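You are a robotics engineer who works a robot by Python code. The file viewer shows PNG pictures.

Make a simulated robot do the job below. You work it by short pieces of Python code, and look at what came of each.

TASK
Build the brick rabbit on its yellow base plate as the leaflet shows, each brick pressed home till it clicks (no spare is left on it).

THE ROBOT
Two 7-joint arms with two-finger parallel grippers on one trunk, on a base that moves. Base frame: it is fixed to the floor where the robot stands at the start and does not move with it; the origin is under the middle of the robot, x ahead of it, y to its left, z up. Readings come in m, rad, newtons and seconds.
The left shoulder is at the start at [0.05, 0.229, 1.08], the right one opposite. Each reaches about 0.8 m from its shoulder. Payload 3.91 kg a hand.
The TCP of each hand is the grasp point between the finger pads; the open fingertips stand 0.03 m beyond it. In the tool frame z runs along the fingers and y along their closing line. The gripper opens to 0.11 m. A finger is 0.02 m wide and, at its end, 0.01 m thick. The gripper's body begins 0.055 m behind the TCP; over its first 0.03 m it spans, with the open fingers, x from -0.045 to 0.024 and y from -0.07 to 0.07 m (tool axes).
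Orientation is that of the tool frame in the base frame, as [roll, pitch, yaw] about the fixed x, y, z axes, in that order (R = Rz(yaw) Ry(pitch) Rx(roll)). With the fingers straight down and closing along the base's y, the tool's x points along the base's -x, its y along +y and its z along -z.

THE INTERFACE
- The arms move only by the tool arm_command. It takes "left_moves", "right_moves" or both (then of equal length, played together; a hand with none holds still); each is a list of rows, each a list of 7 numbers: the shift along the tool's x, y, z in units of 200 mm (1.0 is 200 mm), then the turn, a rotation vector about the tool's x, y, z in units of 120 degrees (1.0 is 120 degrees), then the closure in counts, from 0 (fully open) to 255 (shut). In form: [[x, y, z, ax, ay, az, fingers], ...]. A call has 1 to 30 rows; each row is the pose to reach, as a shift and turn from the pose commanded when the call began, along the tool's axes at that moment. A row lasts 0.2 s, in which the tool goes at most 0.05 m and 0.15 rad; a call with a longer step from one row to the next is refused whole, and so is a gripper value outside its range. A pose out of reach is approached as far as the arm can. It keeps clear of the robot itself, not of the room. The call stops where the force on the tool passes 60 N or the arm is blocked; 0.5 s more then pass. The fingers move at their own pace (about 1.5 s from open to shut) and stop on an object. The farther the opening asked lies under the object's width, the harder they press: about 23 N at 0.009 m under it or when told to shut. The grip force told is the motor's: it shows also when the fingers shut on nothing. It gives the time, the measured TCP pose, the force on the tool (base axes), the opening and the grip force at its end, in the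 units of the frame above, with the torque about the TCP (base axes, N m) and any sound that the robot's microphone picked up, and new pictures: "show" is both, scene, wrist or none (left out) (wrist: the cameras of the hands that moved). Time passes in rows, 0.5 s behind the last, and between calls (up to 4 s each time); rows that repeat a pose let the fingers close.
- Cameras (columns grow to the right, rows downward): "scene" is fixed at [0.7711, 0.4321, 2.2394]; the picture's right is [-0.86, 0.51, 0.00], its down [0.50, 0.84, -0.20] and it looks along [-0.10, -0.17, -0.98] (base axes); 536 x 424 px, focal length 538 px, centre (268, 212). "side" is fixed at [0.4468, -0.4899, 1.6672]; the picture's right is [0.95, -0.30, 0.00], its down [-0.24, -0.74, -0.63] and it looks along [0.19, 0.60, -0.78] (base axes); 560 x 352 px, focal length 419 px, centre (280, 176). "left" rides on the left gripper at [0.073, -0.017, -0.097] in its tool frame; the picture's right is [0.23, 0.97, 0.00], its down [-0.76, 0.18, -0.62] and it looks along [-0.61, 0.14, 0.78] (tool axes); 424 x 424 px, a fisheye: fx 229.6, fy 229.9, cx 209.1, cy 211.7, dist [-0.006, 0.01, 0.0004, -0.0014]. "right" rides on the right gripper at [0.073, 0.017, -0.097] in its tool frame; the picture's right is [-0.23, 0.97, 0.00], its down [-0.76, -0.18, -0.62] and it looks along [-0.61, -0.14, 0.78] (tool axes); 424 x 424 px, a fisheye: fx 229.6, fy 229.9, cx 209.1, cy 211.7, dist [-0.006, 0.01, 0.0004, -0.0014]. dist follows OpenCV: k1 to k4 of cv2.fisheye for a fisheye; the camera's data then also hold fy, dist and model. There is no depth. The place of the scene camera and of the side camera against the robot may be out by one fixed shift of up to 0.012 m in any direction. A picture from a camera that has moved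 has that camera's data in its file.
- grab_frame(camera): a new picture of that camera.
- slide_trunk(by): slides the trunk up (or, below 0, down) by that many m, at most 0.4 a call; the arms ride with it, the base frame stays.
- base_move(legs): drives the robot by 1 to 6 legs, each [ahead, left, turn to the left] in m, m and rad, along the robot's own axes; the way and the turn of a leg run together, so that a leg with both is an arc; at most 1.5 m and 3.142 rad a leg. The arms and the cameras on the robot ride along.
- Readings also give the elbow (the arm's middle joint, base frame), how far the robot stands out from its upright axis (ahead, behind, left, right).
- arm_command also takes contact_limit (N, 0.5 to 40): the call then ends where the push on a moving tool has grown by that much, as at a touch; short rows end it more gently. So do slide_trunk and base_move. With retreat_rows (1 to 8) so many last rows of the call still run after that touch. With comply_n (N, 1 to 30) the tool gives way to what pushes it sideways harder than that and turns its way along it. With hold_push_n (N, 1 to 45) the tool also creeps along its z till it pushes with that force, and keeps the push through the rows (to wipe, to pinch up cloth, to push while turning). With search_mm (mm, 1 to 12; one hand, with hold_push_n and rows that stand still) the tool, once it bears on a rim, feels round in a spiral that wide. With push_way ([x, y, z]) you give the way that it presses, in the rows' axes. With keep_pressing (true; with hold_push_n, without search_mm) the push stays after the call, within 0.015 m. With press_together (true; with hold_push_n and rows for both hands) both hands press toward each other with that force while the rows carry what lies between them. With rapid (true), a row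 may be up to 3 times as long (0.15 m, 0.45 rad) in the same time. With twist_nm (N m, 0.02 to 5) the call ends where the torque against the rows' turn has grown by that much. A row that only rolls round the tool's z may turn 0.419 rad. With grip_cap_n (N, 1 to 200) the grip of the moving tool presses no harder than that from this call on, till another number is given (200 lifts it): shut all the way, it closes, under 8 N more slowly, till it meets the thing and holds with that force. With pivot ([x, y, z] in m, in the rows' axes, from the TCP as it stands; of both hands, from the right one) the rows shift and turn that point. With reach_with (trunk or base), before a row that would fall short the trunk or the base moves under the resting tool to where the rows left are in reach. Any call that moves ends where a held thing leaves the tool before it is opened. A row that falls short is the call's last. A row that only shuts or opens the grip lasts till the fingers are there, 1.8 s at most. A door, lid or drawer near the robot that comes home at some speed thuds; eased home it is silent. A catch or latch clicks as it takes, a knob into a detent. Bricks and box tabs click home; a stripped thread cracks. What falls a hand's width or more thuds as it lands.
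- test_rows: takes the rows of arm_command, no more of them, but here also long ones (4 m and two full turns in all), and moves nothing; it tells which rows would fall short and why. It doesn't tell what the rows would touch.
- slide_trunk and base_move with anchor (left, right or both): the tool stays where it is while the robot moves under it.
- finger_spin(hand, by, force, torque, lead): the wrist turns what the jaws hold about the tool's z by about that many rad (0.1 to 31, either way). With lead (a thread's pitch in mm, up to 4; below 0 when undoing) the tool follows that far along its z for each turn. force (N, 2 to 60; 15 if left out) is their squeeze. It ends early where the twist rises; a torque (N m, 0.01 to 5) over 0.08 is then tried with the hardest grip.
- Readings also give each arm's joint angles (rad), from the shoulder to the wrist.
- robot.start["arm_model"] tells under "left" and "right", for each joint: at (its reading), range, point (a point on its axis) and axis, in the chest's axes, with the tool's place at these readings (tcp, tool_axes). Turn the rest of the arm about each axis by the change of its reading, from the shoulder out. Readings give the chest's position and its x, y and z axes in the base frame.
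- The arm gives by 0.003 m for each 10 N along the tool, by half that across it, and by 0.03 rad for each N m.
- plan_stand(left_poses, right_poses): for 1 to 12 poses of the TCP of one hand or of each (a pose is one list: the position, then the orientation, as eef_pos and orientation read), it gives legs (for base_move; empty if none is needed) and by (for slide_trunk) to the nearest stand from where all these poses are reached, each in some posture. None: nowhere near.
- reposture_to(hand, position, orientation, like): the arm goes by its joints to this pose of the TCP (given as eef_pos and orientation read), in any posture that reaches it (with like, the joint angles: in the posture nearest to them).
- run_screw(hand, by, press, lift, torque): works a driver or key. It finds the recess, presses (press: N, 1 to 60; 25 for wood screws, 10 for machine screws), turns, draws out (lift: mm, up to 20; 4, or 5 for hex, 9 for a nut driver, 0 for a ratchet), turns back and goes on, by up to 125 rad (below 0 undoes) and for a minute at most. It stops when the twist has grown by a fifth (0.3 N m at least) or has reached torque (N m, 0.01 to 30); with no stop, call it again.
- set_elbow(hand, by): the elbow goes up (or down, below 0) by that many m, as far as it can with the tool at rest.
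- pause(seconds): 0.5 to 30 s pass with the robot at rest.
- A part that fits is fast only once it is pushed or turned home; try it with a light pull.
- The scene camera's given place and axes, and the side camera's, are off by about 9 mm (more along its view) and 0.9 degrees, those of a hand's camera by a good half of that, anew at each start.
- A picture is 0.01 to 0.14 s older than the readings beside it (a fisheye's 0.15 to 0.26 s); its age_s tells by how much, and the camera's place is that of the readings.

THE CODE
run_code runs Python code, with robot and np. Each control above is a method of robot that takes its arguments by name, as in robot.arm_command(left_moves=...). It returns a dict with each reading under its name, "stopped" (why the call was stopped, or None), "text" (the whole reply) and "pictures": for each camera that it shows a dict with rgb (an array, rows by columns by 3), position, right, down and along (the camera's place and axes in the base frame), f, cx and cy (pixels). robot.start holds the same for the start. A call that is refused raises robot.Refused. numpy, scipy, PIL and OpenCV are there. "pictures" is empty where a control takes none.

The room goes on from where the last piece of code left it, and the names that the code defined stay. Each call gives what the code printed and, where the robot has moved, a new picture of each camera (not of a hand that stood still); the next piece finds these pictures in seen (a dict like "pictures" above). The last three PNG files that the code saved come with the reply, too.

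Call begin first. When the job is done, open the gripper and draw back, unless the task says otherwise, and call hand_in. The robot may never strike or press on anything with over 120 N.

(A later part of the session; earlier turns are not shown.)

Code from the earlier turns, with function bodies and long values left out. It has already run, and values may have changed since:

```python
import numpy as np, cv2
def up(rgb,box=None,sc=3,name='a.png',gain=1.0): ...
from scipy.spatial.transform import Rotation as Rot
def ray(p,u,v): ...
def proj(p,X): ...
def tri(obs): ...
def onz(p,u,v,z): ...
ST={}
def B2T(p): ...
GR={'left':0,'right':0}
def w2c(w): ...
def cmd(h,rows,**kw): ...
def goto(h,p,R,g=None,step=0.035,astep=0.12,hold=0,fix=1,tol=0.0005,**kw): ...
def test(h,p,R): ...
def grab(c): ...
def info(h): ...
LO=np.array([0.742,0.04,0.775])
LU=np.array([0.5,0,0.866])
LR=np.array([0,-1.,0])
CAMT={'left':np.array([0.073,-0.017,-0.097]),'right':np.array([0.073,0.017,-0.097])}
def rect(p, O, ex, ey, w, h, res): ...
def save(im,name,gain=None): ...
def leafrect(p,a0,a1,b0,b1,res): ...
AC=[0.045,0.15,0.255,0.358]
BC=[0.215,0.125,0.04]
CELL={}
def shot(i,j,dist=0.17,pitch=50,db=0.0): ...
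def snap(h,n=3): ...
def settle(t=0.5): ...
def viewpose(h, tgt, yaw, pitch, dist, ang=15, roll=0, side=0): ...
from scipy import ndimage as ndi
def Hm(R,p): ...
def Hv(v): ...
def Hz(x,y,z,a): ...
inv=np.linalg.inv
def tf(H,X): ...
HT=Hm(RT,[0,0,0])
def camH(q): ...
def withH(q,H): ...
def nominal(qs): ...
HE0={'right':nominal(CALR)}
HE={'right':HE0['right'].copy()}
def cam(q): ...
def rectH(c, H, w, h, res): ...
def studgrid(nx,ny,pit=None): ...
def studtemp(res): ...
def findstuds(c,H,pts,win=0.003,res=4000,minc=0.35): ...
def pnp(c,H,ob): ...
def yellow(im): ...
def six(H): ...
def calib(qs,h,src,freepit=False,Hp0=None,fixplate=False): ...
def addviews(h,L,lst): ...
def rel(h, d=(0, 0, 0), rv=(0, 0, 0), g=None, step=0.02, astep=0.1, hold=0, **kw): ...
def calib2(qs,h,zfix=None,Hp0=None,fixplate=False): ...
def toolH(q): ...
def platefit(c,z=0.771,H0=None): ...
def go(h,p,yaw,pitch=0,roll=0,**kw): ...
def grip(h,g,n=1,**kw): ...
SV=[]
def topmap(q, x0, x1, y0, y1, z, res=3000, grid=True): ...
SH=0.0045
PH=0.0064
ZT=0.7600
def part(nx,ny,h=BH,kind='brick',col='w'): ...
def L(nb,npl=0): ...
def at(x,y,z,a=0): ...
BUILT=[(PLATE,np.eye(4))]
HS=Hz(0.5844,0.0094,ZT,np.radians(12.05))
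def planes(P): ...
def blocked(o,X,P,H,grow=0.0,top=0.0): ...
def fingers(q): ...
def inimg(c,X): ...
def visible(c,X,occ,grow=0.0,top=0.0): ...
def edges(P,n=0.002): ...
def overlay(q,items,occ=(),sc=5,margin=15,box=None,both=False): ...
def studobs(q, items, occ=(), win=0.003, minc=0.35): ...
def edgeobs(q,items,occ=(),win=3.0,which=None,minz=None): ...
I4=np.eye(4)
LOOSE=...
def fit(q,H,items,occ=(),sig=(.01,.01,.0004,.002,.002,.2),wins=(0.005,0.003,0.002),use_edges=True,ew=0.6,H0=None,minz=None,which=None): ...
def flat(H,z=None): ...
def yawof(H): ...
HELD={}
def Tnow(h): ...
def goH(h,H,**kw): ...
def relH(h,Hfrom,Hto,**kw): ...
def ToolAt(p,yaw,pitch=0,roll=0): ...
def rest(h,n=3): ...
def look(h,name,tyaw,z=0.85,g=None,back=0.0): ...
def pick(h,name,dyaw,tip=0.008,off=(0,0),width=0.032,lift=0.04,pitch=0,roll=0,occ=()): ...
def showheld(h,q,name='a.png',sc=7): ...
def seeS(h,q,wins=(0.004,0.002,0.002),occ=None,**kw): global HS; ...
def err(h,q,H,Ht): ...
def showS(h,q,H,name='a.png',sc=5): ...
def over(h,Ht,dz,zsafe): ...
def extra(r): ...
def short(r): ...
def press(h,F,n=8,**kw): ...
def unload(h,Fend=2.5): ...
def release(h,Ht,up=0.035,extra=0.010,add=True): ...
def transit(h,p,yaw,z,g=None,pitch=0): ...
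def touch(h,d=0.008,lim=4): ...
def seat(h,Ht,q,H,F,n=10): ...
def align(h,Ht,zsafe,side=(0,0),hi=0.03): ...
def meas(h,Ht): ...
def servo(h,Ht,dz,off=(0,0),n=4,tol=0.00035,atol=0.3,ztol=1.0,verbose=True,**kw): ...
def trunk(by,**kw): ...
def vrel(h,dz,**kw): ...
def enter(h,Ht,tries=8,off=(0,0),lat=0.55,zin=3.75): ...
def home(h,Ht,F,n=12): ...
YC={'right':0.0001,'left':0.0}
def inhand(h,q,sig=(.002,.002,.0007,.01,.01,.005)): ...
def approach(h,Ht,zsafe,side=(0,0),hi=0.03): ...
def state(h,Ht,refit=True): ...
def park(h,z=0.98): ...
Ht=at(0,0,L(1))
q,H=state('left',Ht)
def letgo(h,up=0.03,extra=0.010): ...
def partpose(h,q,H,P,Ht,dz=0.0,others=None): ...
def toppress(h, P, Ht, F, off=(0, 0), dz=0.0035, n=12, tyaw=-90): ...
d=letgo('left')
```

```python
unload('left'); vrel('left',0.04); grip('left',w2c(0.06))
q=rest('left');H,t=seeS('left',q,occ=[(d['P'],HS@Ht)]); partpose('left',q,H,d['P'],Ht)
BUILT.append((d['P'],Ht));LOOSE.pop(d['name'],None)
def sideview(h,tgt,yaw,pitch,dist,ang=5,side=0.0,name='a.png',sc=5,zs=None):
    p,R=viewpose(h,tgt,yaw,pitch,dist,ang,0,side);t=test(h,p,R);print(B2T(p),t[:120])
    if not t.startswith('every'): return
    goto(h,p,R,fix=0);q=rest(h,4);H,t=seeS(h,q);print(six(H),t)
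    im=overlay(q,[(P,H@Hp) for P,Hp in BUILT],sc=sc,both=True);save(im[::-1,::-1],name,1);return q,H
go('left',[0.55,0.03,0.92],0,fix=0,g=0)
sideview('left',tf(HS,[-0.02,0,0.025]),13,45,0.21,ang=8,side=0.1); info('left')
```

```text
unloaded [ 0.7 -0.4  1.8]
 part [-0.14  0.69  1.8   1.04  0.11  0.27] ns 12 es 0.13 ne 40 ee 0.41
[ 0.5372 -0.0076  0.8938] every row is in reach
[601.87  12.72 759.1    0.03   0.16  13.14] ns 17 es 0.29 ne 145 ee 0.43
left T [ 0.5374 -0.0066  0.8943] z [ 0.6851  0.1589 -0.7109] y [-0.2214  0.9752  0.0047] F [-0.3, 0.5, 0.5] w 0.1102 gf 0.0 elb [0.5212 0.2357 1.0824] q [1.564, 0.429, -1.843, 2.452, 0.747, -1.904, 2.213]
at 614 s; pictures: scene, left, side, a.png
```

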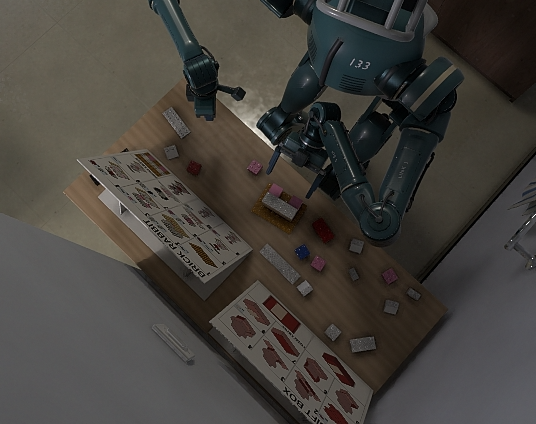

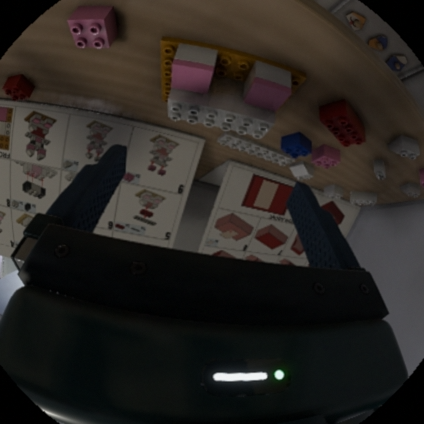

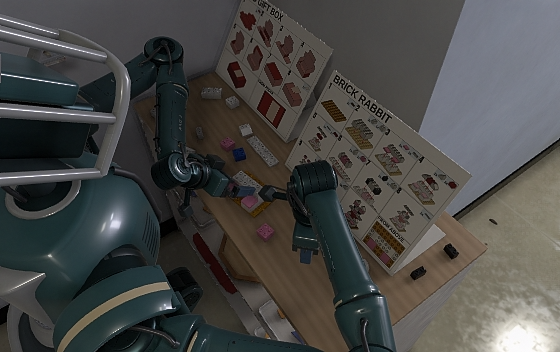

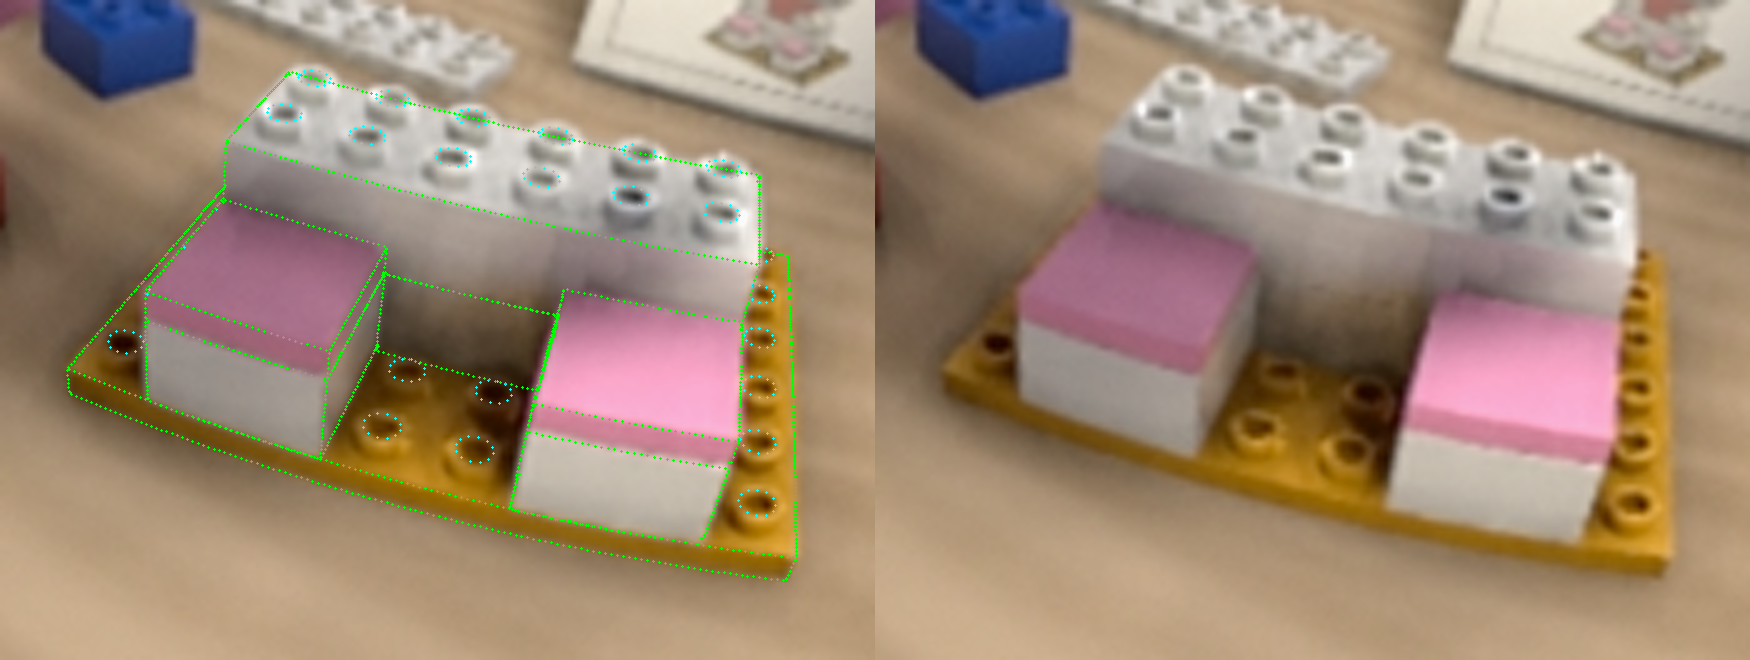

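```python
def handpts(h,w=0.045):
    pts=[]
    def box(x0,x1,y0,y1,z0,z1,s=0.008):
        g=np.meshgrid(*[np.linspace(a,b,max(2,int((b-a)/s)+1)) for a,b in((x0,x1),(y0,y1),(z0,z1))]);pts.append(np.stack(g,-1).reshape(-1,3))
    box(-.045,.024,-.07,.07,-.085,-.055);box(-.06,.05,-.06,.06,-.24,-.085,0.015)
    cy=CAMT[h][1];box(.05,.10,cy-.03,cy+.03,-.135,-.085)
    for sg in(1,-1):
        a,b=sorted((sg*w/2,sg*(w/2+.01)));box(-.01,.01,a,b,.01,.03,0.004)
        a,b=sorted((sg*w/2,sg*(w/2+.02)));box(-.012,.012,a,b,-.055,.01,0.005)
    return np.vstack(pts)
def boxdist(X,H,lo,hi):
    Y=tf(inv(H),X);return np.linalg.norm(np.maximum(np.maximum(np.array(lo)-Y,Y-np.array(hi)),0),axis=1).min()
def leafH(x,y,a=0.015): return Hz(x,y,ZT,a)@Hm(Rot.from_euler('y',30,degrees=True).as_matrix(),[0,0,0])
LEAF=[(leafH(0.735,-0.166),[0,-0.212,0],[0.006,0.212,0.305]),(leafH(0.778,0.315),[0,-0.212,0],[0.006,0.212,0.305])]
def clear(h,T,w=0.045,skip=()):
    X=tf(T,handpts(h,w));o={}
    o['leaf']=min(boxdist(X,*l) for l in LEAF);o['wall']=0.53-X[:,1].max();o['table']=X[:,2].min()-ZT
    o['tower']=min(boxdist(X,HS@Hp,[-P['hx'],-P['hy'],0],[P['hx'],P['hy'],P['h']+SH]) for P,Hp in BUILT)
    dd={n:boxdist(X,Hp,[-P['hx'],-P['hy'],0],[P['hx'],P['hy'],P['h']+SH]) for n,(P,Hp) in LOOSE.items() if n not in skip}
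    n=min(dd,key=dd.get);o[n]=dd[n]
    return {k:round(float(v)*1000) for k,v in o.items()}
def options(h,name,dyaws=(0,-90,-180,90),w=0.044,tip=0.008):
    P,H=LOOSE[name]
    for dy in dyaws: print(name,dy,round(yawof(H)+dy),clear(h,ToolAt(tf(H,[0,0,tip+0.0305]),yawof(H)+dy),w,(name,)))
go('left',[0.55,0.05,0.95],0,10,fix=0); park('left',0.97)
options('right','R22');options('right','Sr',(90,-90))
for n in('S1','S2','S3'): options('left',n,(90,-90))
H=LOOSE['R22'][1]; ty=yawof(H)
transit('right',H[:2,3],ty,0.90,w2c(0.044))
q=look('right','R22',ty)
q=pick('right','R22',0); showheld('right',q,'b.png',7)
```

```text
R22 0 21 {'leaf': 29, 'wall': 689, 'table': 8, 'tower': 152, 'Sr': 14}
R22 -90 -69 {'leaf': 17, 'wall': 660, 'table': 8, 'tower': 139, 'Sr': 44}
R22 -180 -159 {'leaf': 8, 'wall': 696, 'table': 8, 'tower': 154, 'Sr': 14}
R22 90 111 {'leaf': 17, 'wall': 693, 'table': 8, 'tower': 174, 'Sr': 44}
Sr 90 63 {'leaf': 5, 'wall': 767, 'table': 8, 'tower': 218, 'PL26': 24}
Sr -90 -117 {'leaf': 6, 'wall': 752, 'table': 8, 'tower': 227, 'PL26': 24}
S1 90 262 {'leaf': 36, 'wall': 207, 'table': 8, 'tower': 126, 'P22a': 18}
S1 -90 82 {'leaf': 36, 'wall': 245, 'table': 8, 'tower': 121, 'P22a': 18}
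S2 90 28 {'leaf': 203, 'wall': 210, 'table': 8, 'tower': 123, 'R24': 24}
S2 -90 -152 {'leaf': 198, 'wall': 204, 'table': 8, 'tower': 122, 'R24': 24}
S3 90 29 {'leaf': 152, 'wall': 30, 'table': 8, 'tower': 273, 'W12b': 31}
S3 -90 -151 {'leaf': 148, 'wall': 24, 'table': 8, 'tower': 267, 'W12b': 31}
look R22 [ 688.97 -239.59  759.26    0.01   -0.     20.81] ns 4 es 0.25 ne 21 ee 0.23
pre [ 688.33 -240.23  758.56    0.02   -0.01   20.67] ns 4 es 0.27 ne 21 ee 0.75
open [  -0.25    0.22   39.71 -179.94   -0.27  179.25] ns 4 es 0.30 ne 20 ee 0.40
right T [ 0.6888 -0.2396  0.7988] z [ 0.0049  0.0012 -1.    ] y [-0.3538  0.9353 -0.0006] F [1.4, 0.4, -0.1] w 0.0304 gf 22.6 elb [ 0.5032 -0.4703  1.0429] q [1.367, 0.522, -1.618, 1.477, -1.737, 1.403, -2.534]
 inhand [  -0.31   -0.14   40.17 -179.57   -0.21  179.92] ns 4 es 0.44 ne 11 ee 0.38
at 628 s; pictures: scene, right, left, side, b.png
```

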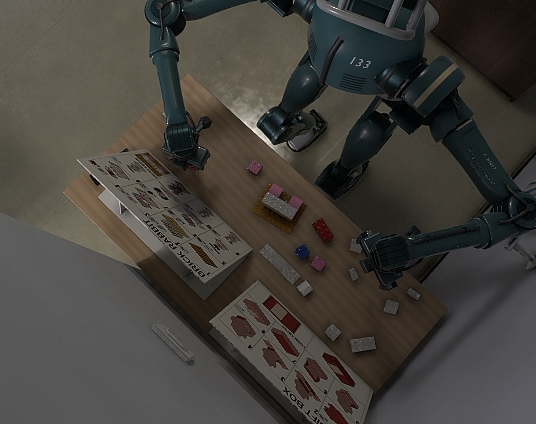

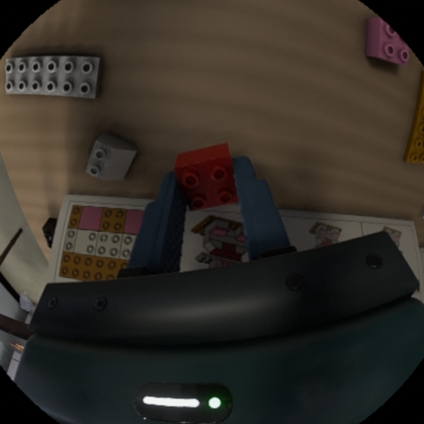

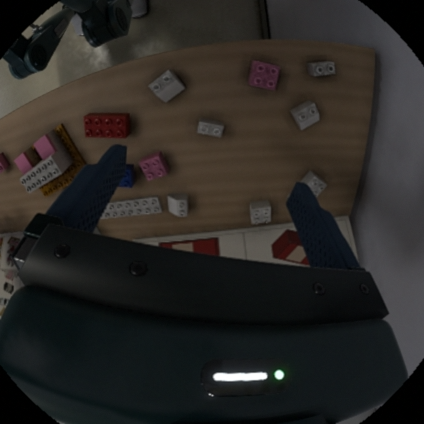

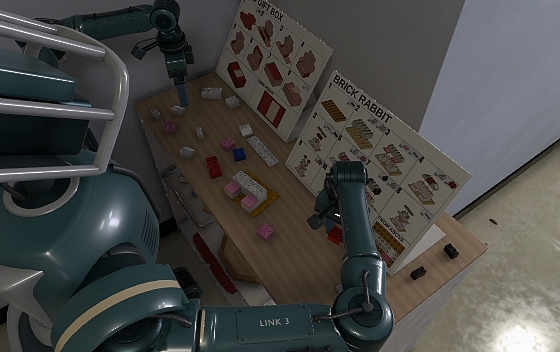

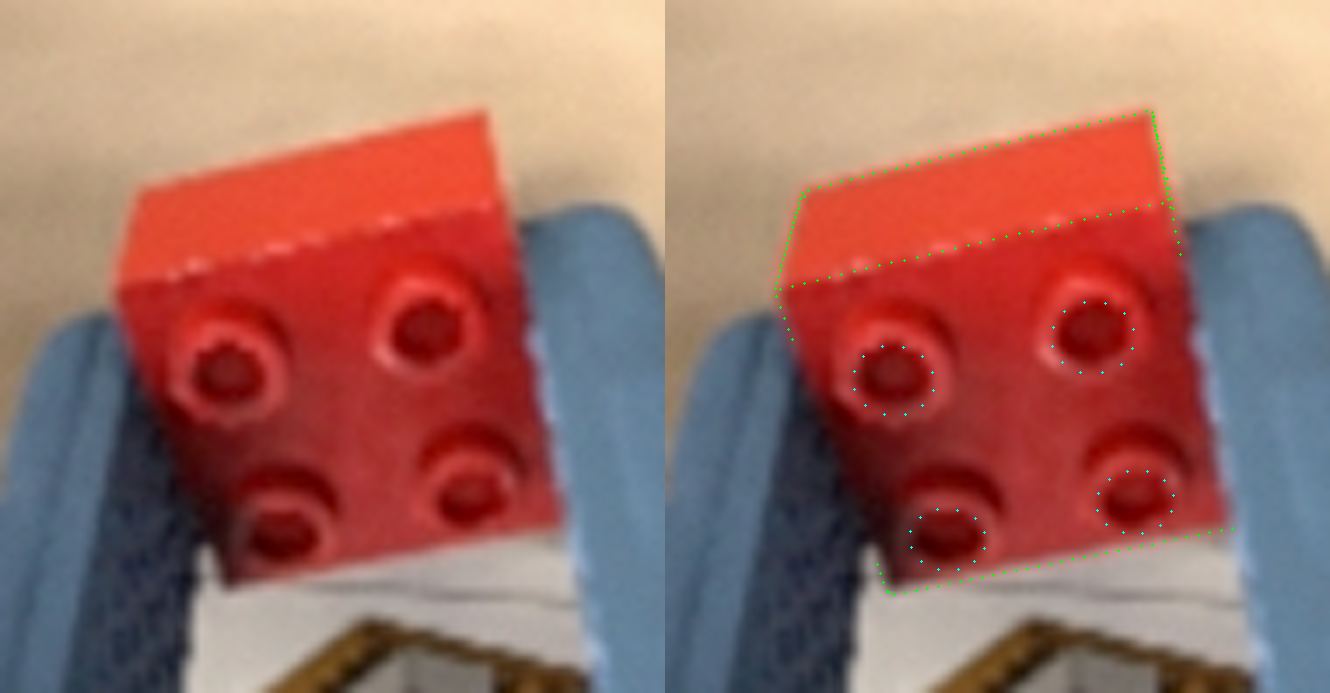

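```python
GAM=0.5
def edgeobs(q,items,occ=(),win=3.0,which=None,minz=None):
    c=cam(q);out=[];allo=list(items)+list(occ);fo=fingers(q)
    img=(np.maximum(q['rgb'],0).astype(np.float32)/100)**GAM
    ts=np.arange(-win-0.5,win+0.51,0.25)
    for k,(P,H) in enumerate(items):
        if which is not None and k not in which: continue
        X,D,I=edges(P);W=tf(H,X)
        v=visible(c,W,allo,-0.0003)&visible(c,W,fo,0.0015)
        if minz is not None: v&=(X[:,2]>minz)
        for e in np.unique(I[v]):
            idx=np.where(v&(I==e))[0]
            if len(idx)<3: continue
            idx=idx[1:-1] if len(idx)>5 else idx
            for ch in np.array_split(idx,max(1,len(idx)//4)):
                U=proj(c,W[ch]);T=proj(c,tf(H,X[ch]+1e-4*D[ch]))-U;T/=np.linalg.norm(T,axis=1)[:,None];N=np.c_[-T[:,1],T[:,0]]
                S=(U[:,None]+ts[None,:,None]*N[:,None]).astype(np.float32)
                pr=cv2.remap(img,S[...,0],S[...,1],cv2.INTER_CUBIC).mean(0)
                g=np.linalg.norm(pr[4:]-pr[:-4],axis=1);j=g.argmax()
                ps=10*np.maximum(pr,0)**(0.5/GAM);gs=np.linalg.norm(ps[4:]-ps[:-4],axis=1)
                if j in(0,len(g)-1) or gs[j]<0.35: continue
                t=ts[j+2]+0.25*0.5*(g[j-1]-g[j+1])/(g[j-1]-2*g[j]+g[j+1])
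                m=len(ch)//2;out.append((k,X[ch[m]],U[m]+t*N[m],N[m],gs[j]))
    return out
tests=[(SV[0],part(2,2,PH,'tile'),at(648,-139.3,ZT,2.5)),(SV[5],part(2,2,PH,'tile'),at(582.5,346,ZT,3.6)),(SV[1],part(2,2),at(688.5,-240,ZT,20.6)),(SV[3],)+LOOSE['B22'],(SV[3],)+LOOSE['R24'],(SV[3],)+LOOSE['PL28'],(SV[1],)+LOOSE['PL26'],(SV[4],part(2,6),at(645,295.3,ZT,-12)),(SV[1],part(4,2),at(598.5,-264,ZT,-26))]
for GAM in(0.5,1,1.6,2.2):
    o=[]
    for q_,P,H in tests:
        P2=dict(P);P2['studs']=P['studs'][:0]
        H2,t=fit(q_,H,[(P2,I4)],sig=(.01,.01,.02,.002,.002,.2),wins=(0.002,0.002,0.002));o.append(H2[2,3]*1000-760)
    H2,t=fit(q,toolH(q)@HELD['right']['G'],[(HELD['right']['P'],I4)],sig=(.01,.01,.02,.004,.004,.2),wins=(0.002,0.002))
    print(GAM,np.round(o,1),six(inv(toolH(q))@H2)[:3])
```

```text
0.5 [ -5.    1.6 -10.2  -8.5  -3.5  -1.1  -0.9   1.4   1.9] [-0.92 -0.3  41.63]
1 [-6.4  0.1 -6.4 -7.4 -3.  -2.  -2.3  0.6  0.1] [-0.68 -0.23 41.18]
1.6 [-8.4 -1.7 -1.1 -5.5 -2.6 -3.  -3.6 -0.5 -1.4] [-0.38 -0.17 40.58]
2.2 [-10.   -3.3   1.2  -4.6  -2.1  -4.2  -5.8  -1.7  -2.6] [-0.14 -0.13 40.13]
at 628 s; pictures: none, as the robot has not moved
```

```python
GAM=1.3
def pick(h,name,dyaw,tip=0.008,off=(0,0),width=0.032,lift=0.04,pitch=0,roll=0,occ=(),liftv=None):
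    P,H=LOOSE[name]
    tg=lambda H: ToolAt(tf(H,[off[0],off[1],tip]),yawof(H)+dyaw,pitch,roll)@Hz(0,0,-0.0305,0)
    goH(h,Hz(0,0,P['h']+SH+0.006-tip,0)@tg(H),fix=0,step=0.02);q2=rest(h)
    Hn,t=fit(q2,H,[(P,I4)],occ,sig=(.01,.01,.0005,.002,.002,.2),wins=(0.003,0.002,0.002));print(' pre',six(Hn),t)
    if np.linalg.norm(Hn[:2,3]-H[:2,3])>0.0035: print('moved?');return None
    Tg=tg(flat(Hn))
    r=relH(h,toolH(q2),Tg,step=0.005,contact_limit=4)
    if r['stopped']: info(h);return None
    q3=rest(h);H3,t=fit(q3,flat(Hn,ZT),[(P,I4)],occ,sig=(.01,.01,.0003,.002,.002,.2),wins=(0.003,0.002,0.002));G0=inv(toolH(q3))@H3;print(' open',six(G0),t)
    grip(h,w2c(width-0.012));grip(h,GR[h],2);info(h)
    if abs(ST[h+'_grip_width']-width)>0.004: print('bad width');return None
    T=toolH(q3);G0[1,3]=0
    ax=int(np.argmax(np.abs(G0[1,:3])));a=G0[:3,ax]*np.sign(G0[1,ax]);rv=np.cross(a,[0,1,0]);G0[:3,:3]=Rot.from_rotvec(rv).as_matrix()@G0[:3,:3]
    rel(h,T[:3,:3].T@([0,0,lift] if liftv is None else liftv),step=0.015)
    HELD[h]=dict(name=name,P=P,G=G0,G0=G0)
    q4=rest(h);inhand(h,q4);return q4
def inhand(h,q,sig=(.002,.002,.0003,.006,.006,.005)):
    d=HELD[h];T=toolH(q);sig=list(sig);G0=d['G0'].copy()
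    ax=int(np.argmax(np.abs(G0[1,:3])));sig[ax]=0.00015
    H,t=fit(q,T@d['G'],[(d['P'],I4)],sig=sig,wins=(0.003,0.002,0.002),H0=T@Hm(np.eye(3),[0,YC[h],0])@G0);d['G']=inv(T)@H
    print(' inhand',six(d['G']),t);return H
def seat(h,Ht,F,tries=6,off=(0,0),lat=0.52,n=10):
    for k in range(tries):
        q,H=servo(h,Ht,0.0062,off=off,n=8,tol=0.0004,ztol=0.9,verbose=False)
        e=six(err(h,q,H,Ht))
        if np.linalg.norm(e[:2])>1.5 or abs(e[2]-6.2)>2: print('servo odd',e);return 'odd'
        vrel(h,-(e[2]-2.4)*0.001,step=0.0012)
        q=rest(h,2);H,t=seeS(h,q,wins=(0.0025,0.002));e=six(err(h,q,H,Ht));print(' down',e,'F',ST[h+'_ft_force'])
        if np.linalg.norm(e[:2])<lat:
            r=press(h,F,n);q,H=state(h,Ht);e=six(err(h,q,H,Ht))
            return 'click' if 'click' in r['text'] else 'noclick'
        vrel(h,0.0042)
        q=rest(h,2);H,t=seeS(h,q,wins=(0.0025,0.002));e2=six(err(h,q,H,Ht))
        if e2[2]-e[2]<0.7 and np.linalg.norm(e2[:2]-e[:2])<0.25:
            print(' caught?',e2,six(H),ST[h+'_ft_force']);vrel(h,-0.0042,step=0.0012);return 'caught'
    return 'missed'
d=HELD['right'];d['G0'][2,3]=0.0388;d['G0'][0,3]=0.0002;inhand('right',q)
Ht=at(0,0,L(2),-90)
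q,H=approach('right',Ht,0.90); showS('right',q,H,'a.png',4)
res=seat('right',Ht,17);print(res)
if res=='click': q,H=release('right',Ht); showS('right',q,H,'b.png',4)
```

```text
inhand [   0.4     0.02   38.98 -179.82   -0.22  179.94] ns 4 es 0.46 ne 11 ee 0.40
 servo 0 [-0.49  1.09  3.64 -0.21 -0.03  0.29] ns 18 es 0.24 ne 94 ee 0.15
 servo 1 [-0.06  0.22  0.7  -0.24 -0.02  0.26] ns 19 es 0.26 ne 104 ee 0.15
 inhand [   0.49    0.13   38.82 -179.9    -0.22 -179.93] ns 4 es 0.44 ne 10 ee 0.15
 servo 0 [-0.05  0.33 19.88 -0.28  0.05  0.14] ns 19 es 0.23 ne 104 ee 0.16
 servo 1 [-1.44 -0.18  0.67  0.33 -0.13  0.14] ns 16 es 0.31 ne 91 ee 0.13
 servo 5 [ 0.13  0.07 -0.57  0.3  -0.12  0.19] ns 15 es 0.29 ne 93 ee 0.16
 down [ 0.13 -0.02  3.69  0.27  0.05  0.06] F [-1.0, 0.6, 4.5]
 press 17 F [-1.1, -1.8, 15.8] z 0.8437 heard: click
 inhand [   0.19    0.13   39.32 -179.77   -0.14 -179.74] ns 4 es 0.38 ne 10 ee 0.10
 state [ 0.39  0.02 -0.    0.44  0.05 -0.16] ns 18 es 0.32 ne 96 ee 0.19 F [-1.2, -1.5, 15.6] Tq [-0.05, 0.05, -0.07] S [599.83  11.01  13.1 ]
click
 unloaded [ 0.1 -0.2  2.5]
 placed [-0.22  0.26  0.42  0.93  0.37 -0.  ] ns 4 es 0.26 ne 20 ee 0.25 | S [600.25  10.39  12.98] ns 22 es 0.34 ne 142 ee 0.18
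at 655 s; pictures: scene, right, side, a.png, b.png
```

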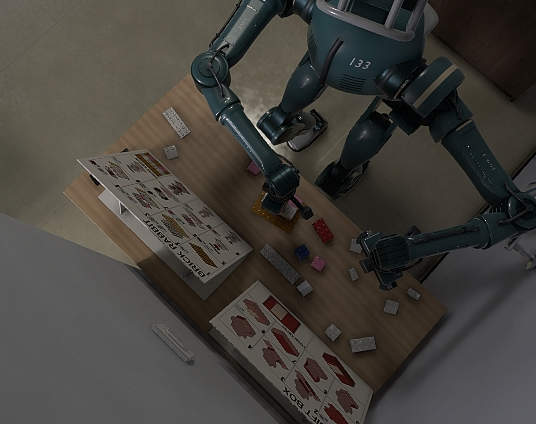

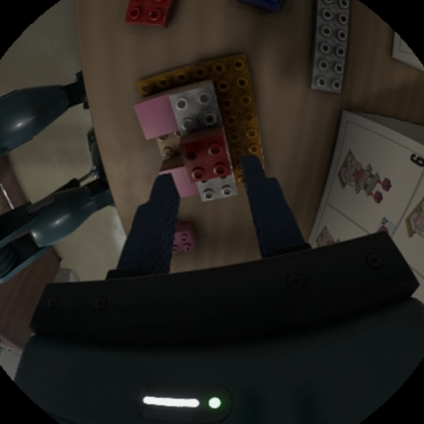

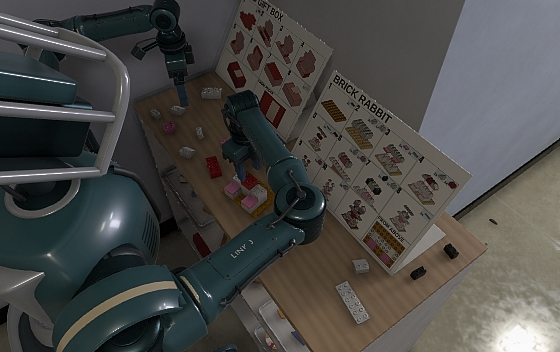

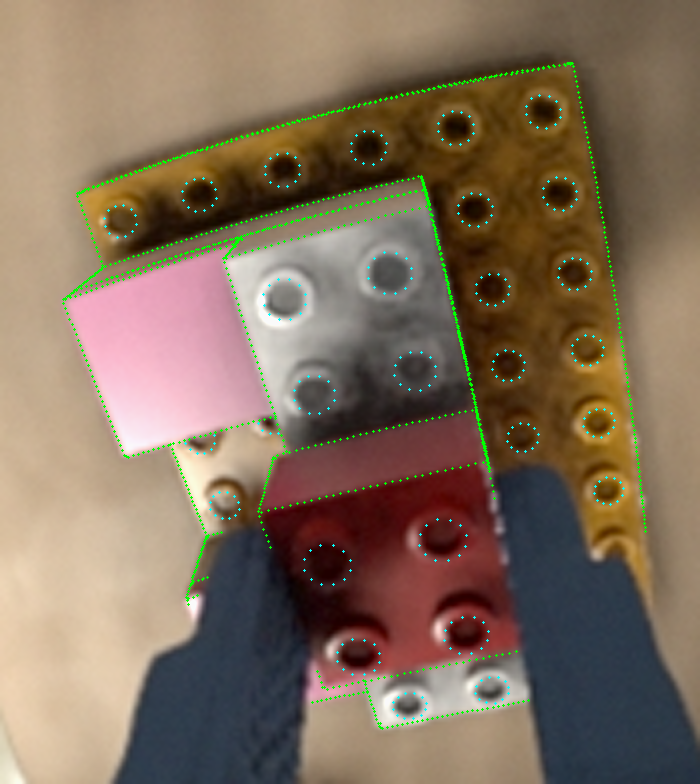

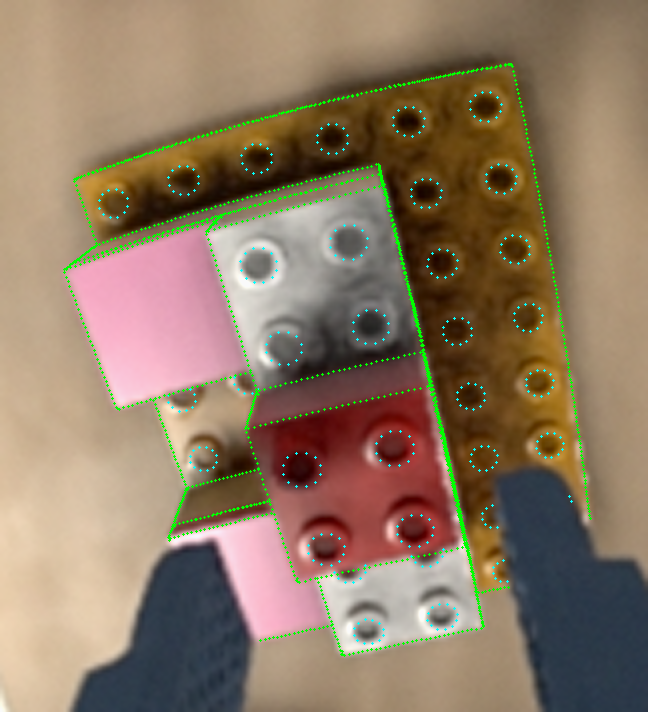

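```python
def oldcam(p): return withH(p,inv(HT)@camH(p)@inv(HE0['right'])@HE['right'])
pts=[]
for a,b in [((2,3),(2,2)),((2,2),(2,1)),((2,1),(2,0)),((1,3),(1,2)),((1,2),(1,1)),((1,1),(1,0)),((0,3),(0,2)),((0,2),(0,1))]:
  for tgt in(a,b):
    ca,cb=oldcam(CELL[a]),oldcam(CELL[b]);res=3000;w=0.11
    O=LO+(AC[tgt[1]]-w/2)*LR+(BC[tgt[0]]-0.005+w/2)*LU
    ia,ib=[rect(c,O,LR,-LU,w,w,res).mean(2) for c in(ca,cb)]
    ia,ib=[np.log(np.maximum(i,0)+10)-ndi.gaussian_filter(np.log(np.maximum(i,0)+10),10) for i in(ia,ib)]
    t=ia[105:225,105:225].astype(np.float32);m=cv2.matchTemplate(ib.astype(np.float32),t,cv2.TM_CCOEFF_NORMED);v,u=np.unravel_index(m.argmax(),m.shape)
    if m.max()<0.5: continue
    Xa=O+LR*165/res-LU*165/res;Xb=O+LR*(u+60)/res-LU*(v+60)/res
    X,e=tri([(ca,*proj(ca,Xa)),(cb,*proj(cb,Xb))]);pts.append(X);print(tgt,X,e,round(m.max(),2))
pts=np.array(pts);A=np.c_[np.ones(len(pts)),pts[:,1]+0.166,pts[:,2]-ZT];co=np.linalg.lstsq(A,pts[:,0],rcond=None)[0];print(co,np.degrees(np.arctan(co[2])),(A@co-pts[:,0]).round(4))
transit('right',[0.70,-0.42],0,0.95,g=0)
go('right',[0.74,-0.44,0.93],0,25,fix=0); qa=rest('right'); info('right')
up(qa['rgb'],(60,20,360,280),4,'a.png',1.8)
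```

```text
(2, 3) [ 0.7651 -0.3185  0.8029] [0.0007, 0.0007] 0.91
(2, 2) [ 0.7615 -0.2138  0.8046] [0.0003, 0.0003] 0.95
(2, 2) [ 0.7591 -0.215   0.8055] [0.0, 0.0] 0.94
(2, 1) [ 0.7583 -0.1109  0.8064] [0.0003, 0.0003] 0.94
(2, 1) [ 0.7593 -0.1099  0.8012] [0.0037, 0.0037] 0.94
(2, 0) [ 0.7569 -0.0052  0.8024] [0.0038, 0.0038] 0.95
(1, 3) [ 0.8076 -0.3182  0.8789] [0.0027, 0.0027] 0.95
(1, 2) [ 0.8067 -0.2126  0.8794] [0.0027, 0.0027] 0.96
(1, 2) [ 0.8013 -0.215   0.8787] [0.0005, 0.0005] 0.92
(1, 1) [ 0.7984 -0.1124  0.8806] [0.0004, 0.0004] 0.92
(1, 1) [ 0.8078 -0.1103  0.8765] [0.0007, 0.0007] 0.93
(1, 0) [ 0.8055 -0.0028  0.8778] [0.0007, 0.0007] 0.97
(0, 3) [ 0.8402 -0.3176  0.9611] [0.0003, 0.0003] 0.94
(0, 2) [ 0.8378 -0.2213  0.9626] [0.0004, 0.0004] 0.9
(0, 2) [ 0.8648 -0.2161  0.9468] [0.0001, 0.0001] 0.92
(0, 1) [ 0.8628 -0.0993  0.9479] [0.0001, 0.0001] 0.91
[0.7339 0.0109 0.5997] 30.950857271703153 [-0.0071 -0.0014  0.0017  0.004   0.      0.0043 -0.004  -0.0016  0.0033  0.0085 -0.0033  0.0009  0.0126  0.017  -0.0194 -0.0154]
right T [ 0.7395 -0.4389  0.9325] z [ 0.4196 -0.0108 -0.9077] y [ 0.0049  0.9999 -0.0096] F [0.6, 0.2, -0.6] w 0.1097 gf 0.0 elb [ 0.4036 -0.5936  1.0826] q [1.482, 1.044, -1.417, 1.665, -1.869, 1.302, -2.505]
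at 661 s; pictures: scene, right, side, a.png
```

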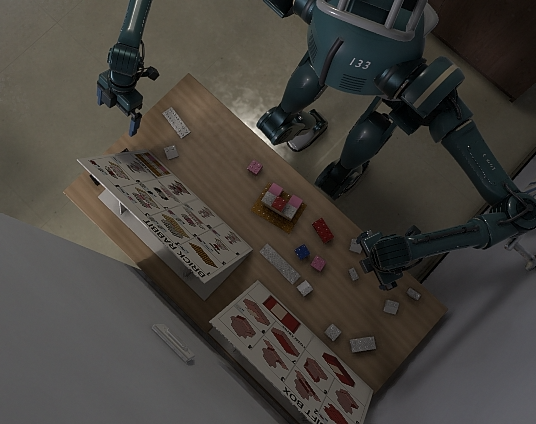

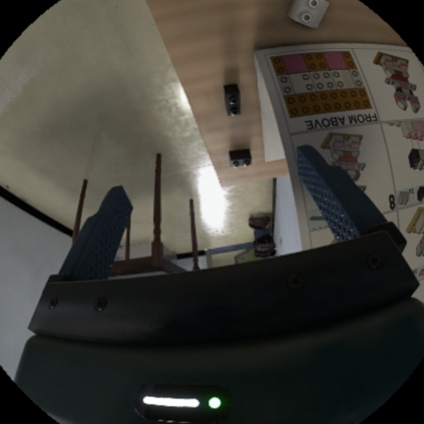

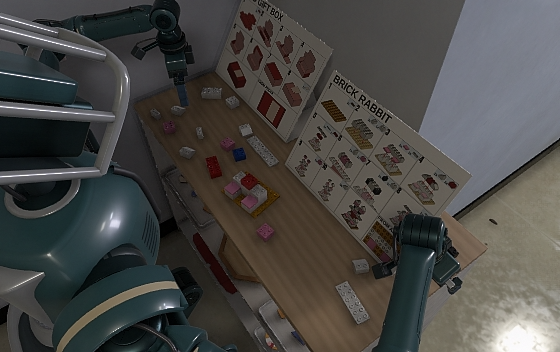

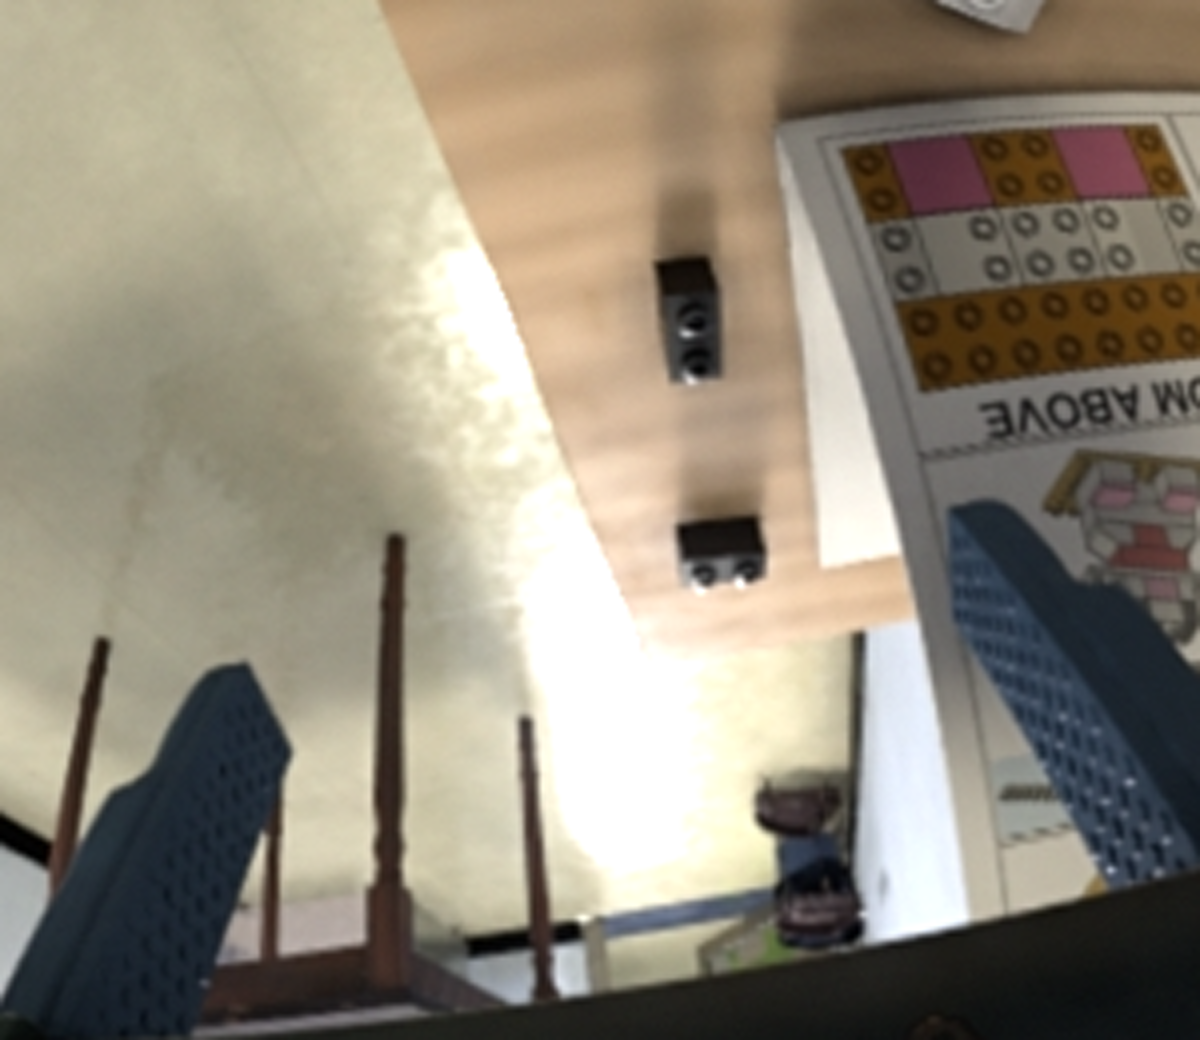

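```python
def A4(q,x,y): return (cam(q),60+(x+.5)/4-.5,20+(y+.5)/4-.5)
for n,u,z in [('leaf BR',(778,124),ZT+0.003),('leaf B',(1190,92),ZT+0.003),('base BR',(821,567),ZT+0.003),('b1a',(693,320),ZT+.0237),('b1b',(697,360),ZT+.0237),('b2a',(705,574),ZT+.0237),('b2b',(747,570),ZT+.0237),('edge',(380,0),ZT),('corner',(643,648),ZT)]:
    print(n,onz(*A4(qa,*u),z))
c=cam(qa)
for u in[(850,350),(905,560),(968,920)]:
    o,d=ray(*A4(qa,*u));n=np.array([1,0.015,-0.577]);t=(np.array([0.735,-0.166,ZT])-o)@n/(d@n);print('edge',o+t*d)
go('right',[0.76,-0.50,0.90],0,25,fix=0,g=w2c(0.045)); qb=rest('right'); info('right')
up(qb['rgb'],(60,20,360,280),4,'a.png',1.8)
```

```text
leaf BR [ 0.7448 -0.3765  0.763 ]
leaf B [ 0.7413 -0.2547  0.763 ]
base BR [ 0.9354 -0.3732  0.763 ]
b1a [ 0.7888 -0.409   0.7837]
b1b [ 0.8029 -0.4099  0.7837]
b2a [ 0.8993 -0.4202  0.7837]
b2b [ 0.9017 -0.405   0.7837]
edge [ 0.688  -0.4607  0.76  ]
corner [ 0.9725 -0.453   0.76  ]
edge [ 0.7752 -0.3774  0.8242]
edge [ 0.8002 -0.3768  0.8675]
edge [ 0.8408 -0.3764  0.9378]
right T [ 0.7599 -0.5012  0.9004] z [ 0.4296  0.0014 -0.903 ] y [-0.0003  1.      0.0014] F [0.8, 0.1, 0.7] w 0.0453 gf 0.1 elb [ 0.3938 -0.5987  1.0758] q [1.395, 1.073, -1.415, 1.478, -1.833, 1.154, -2.712]
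at 663 s; pictures: scene, right, side, a.png
```

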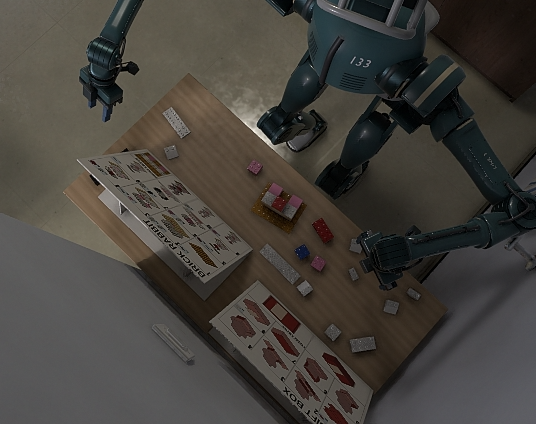

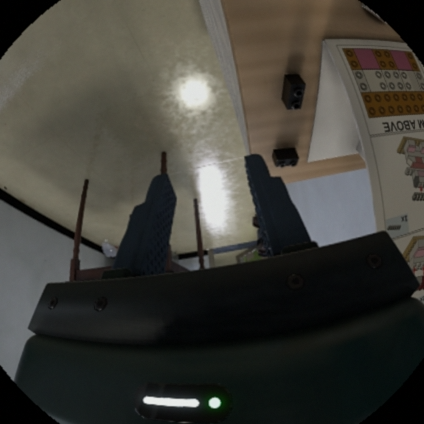

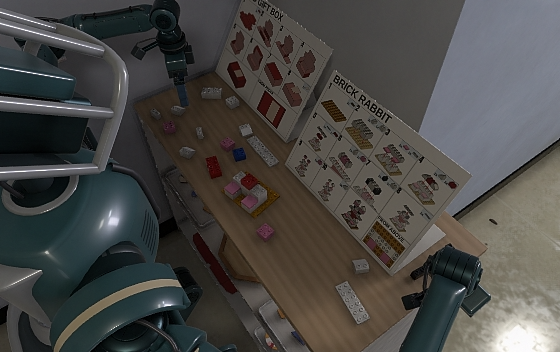

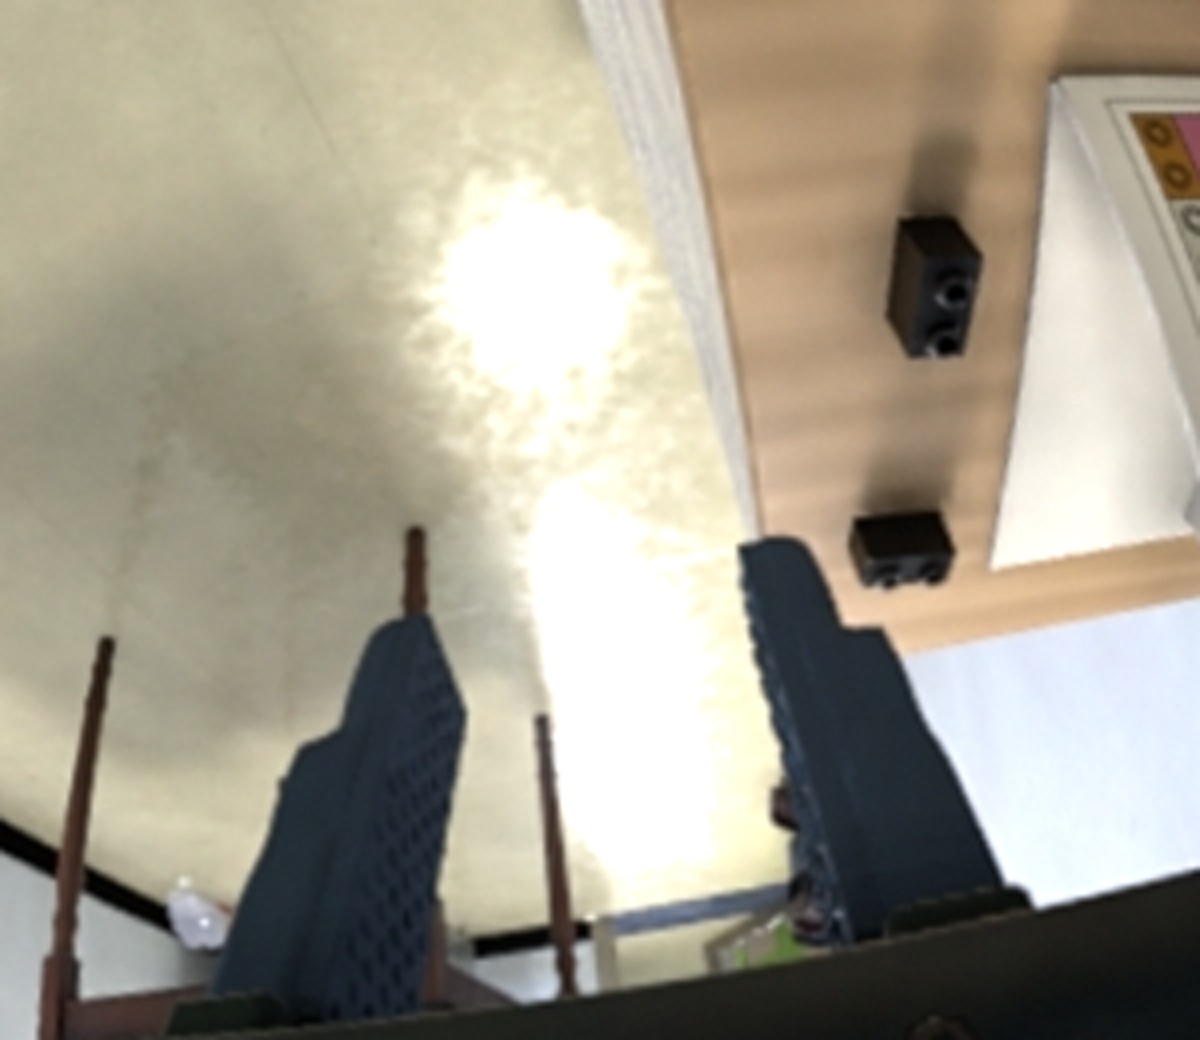

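```python
LEAF[0]=(leafH(0.7365,-0.166,0.02),[0,-0.2115,0],[0.008,0.212,0.305])
for n,H0_ in(('K1',at(796,-409.5,ZT,-4)),('K2',at(900,-412,ZT,81))):
    P=part(2,1,col='k');P2=dict(P);P2['studs']=P['studs'][:0]
    for q_ in(qa,qb):
        H2,t=fit(q_,H0_,[(P2,I4)],sig=(.01,.01,.0005,.002,.002,.2),wins=(0.005,0.003,0.002));print(n,six(H2),t)
    LOOSE[n]=(P,flat(H2,ZT))
save(np.hstack([overlay(q_,[LOOSE['K1'],LOOSE['K2']],sc=6,box=b) for q_,b in((qa,(205,70,275,180)),(qb,(255,60,325,170)))]),'a.png',1)
for n,dy in(('K1',-90),('K2',-180)):
    H=LOOSE[n][1]
    for pit in(-35,-42,-48): print(n,pit,clear('right',ToolAt(tf(H,[0,0,0.0085]),yawof(H)+dy,pit)@Hz(0,0,-0.0305,0),0.046,(n,)))
sc=grab('scene')
for u in[(520,97),(440,25),(0,0),(268,0),(0,212),(100,0)]: print(u,B2T(onz(sc,*u,0)))
go('right',[0.58,-0.47,0.99],0,0,fix=0)
go('right',[0.55,-0.47,0.99],-90,0,fix=0); qc=rest('right')
go('right',[0.55,-0.47,0.99],-90,35,fix=0); qd=rest('right')
save(np.hstack([qc['rgb'],qd['rgb']]).repeat(2,0).repeat(2,1),'b.png',1.6)
```

```text
K1 [ 798.66 -409.42  759.94    0.01    0.     -5.54] ns 0 es 0.00 ne 14 ee 0.21
K1 [ 799.89 -409.12  759.89   -0.      0.     -4.7 ] ns 0 es 0.00 ne 14 ee 0.27
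K2 [ 905.23 -413.09  759.98   -0.     -0.     83.02] ns 0 es 0.00 ne 15 ee 0.18
K2 [ 906.85 -413.12  759.98   -0.     -0.     83.07] ns 0 es 0.00 ne 12 ee 0.19
K1 -35 {'leaf': 20, 'wall': 922, 'table': 3, 'tower': 373, 'K2': 55}
K1 -42 {'leaf': 24, 'wall': 929, 'table': 2, 'tower': 374, 'K2': 55}
K1 -48 {'leaf': 24, 'wall': 930, 'table': 1, 'tower': 374, 'K2': 55}
K2 -35 {'leaf': 49, 'wall': 926, 'table': 3, 'tower': 419, 'K1': 47}
K2 -42 {'leaf': 59, 'wall': 932, 'table': 2, 'tower': 419, 'K1': 48}
K2 -48 {'leaf': 70, 'wall': 933, 'table': 1, 'tower': 420, 'K1': 47}
(520, 97) [-0.6285  0.3385  0.    ]
(440, 25) [-0.6544 -0.1457  0.    ]
(0, 0) [ 0.6514 -1.7035  0.    ]
(268, 0) [-0.2037 -0.8045  0.    ]
(0, 212) [ 1.3079 -0.9392  0.    ]
(100, 0) [ 0.3323 -1.3681  0.    ]
at 670 s; pictures: scene, right, side, a.png, b.png
```

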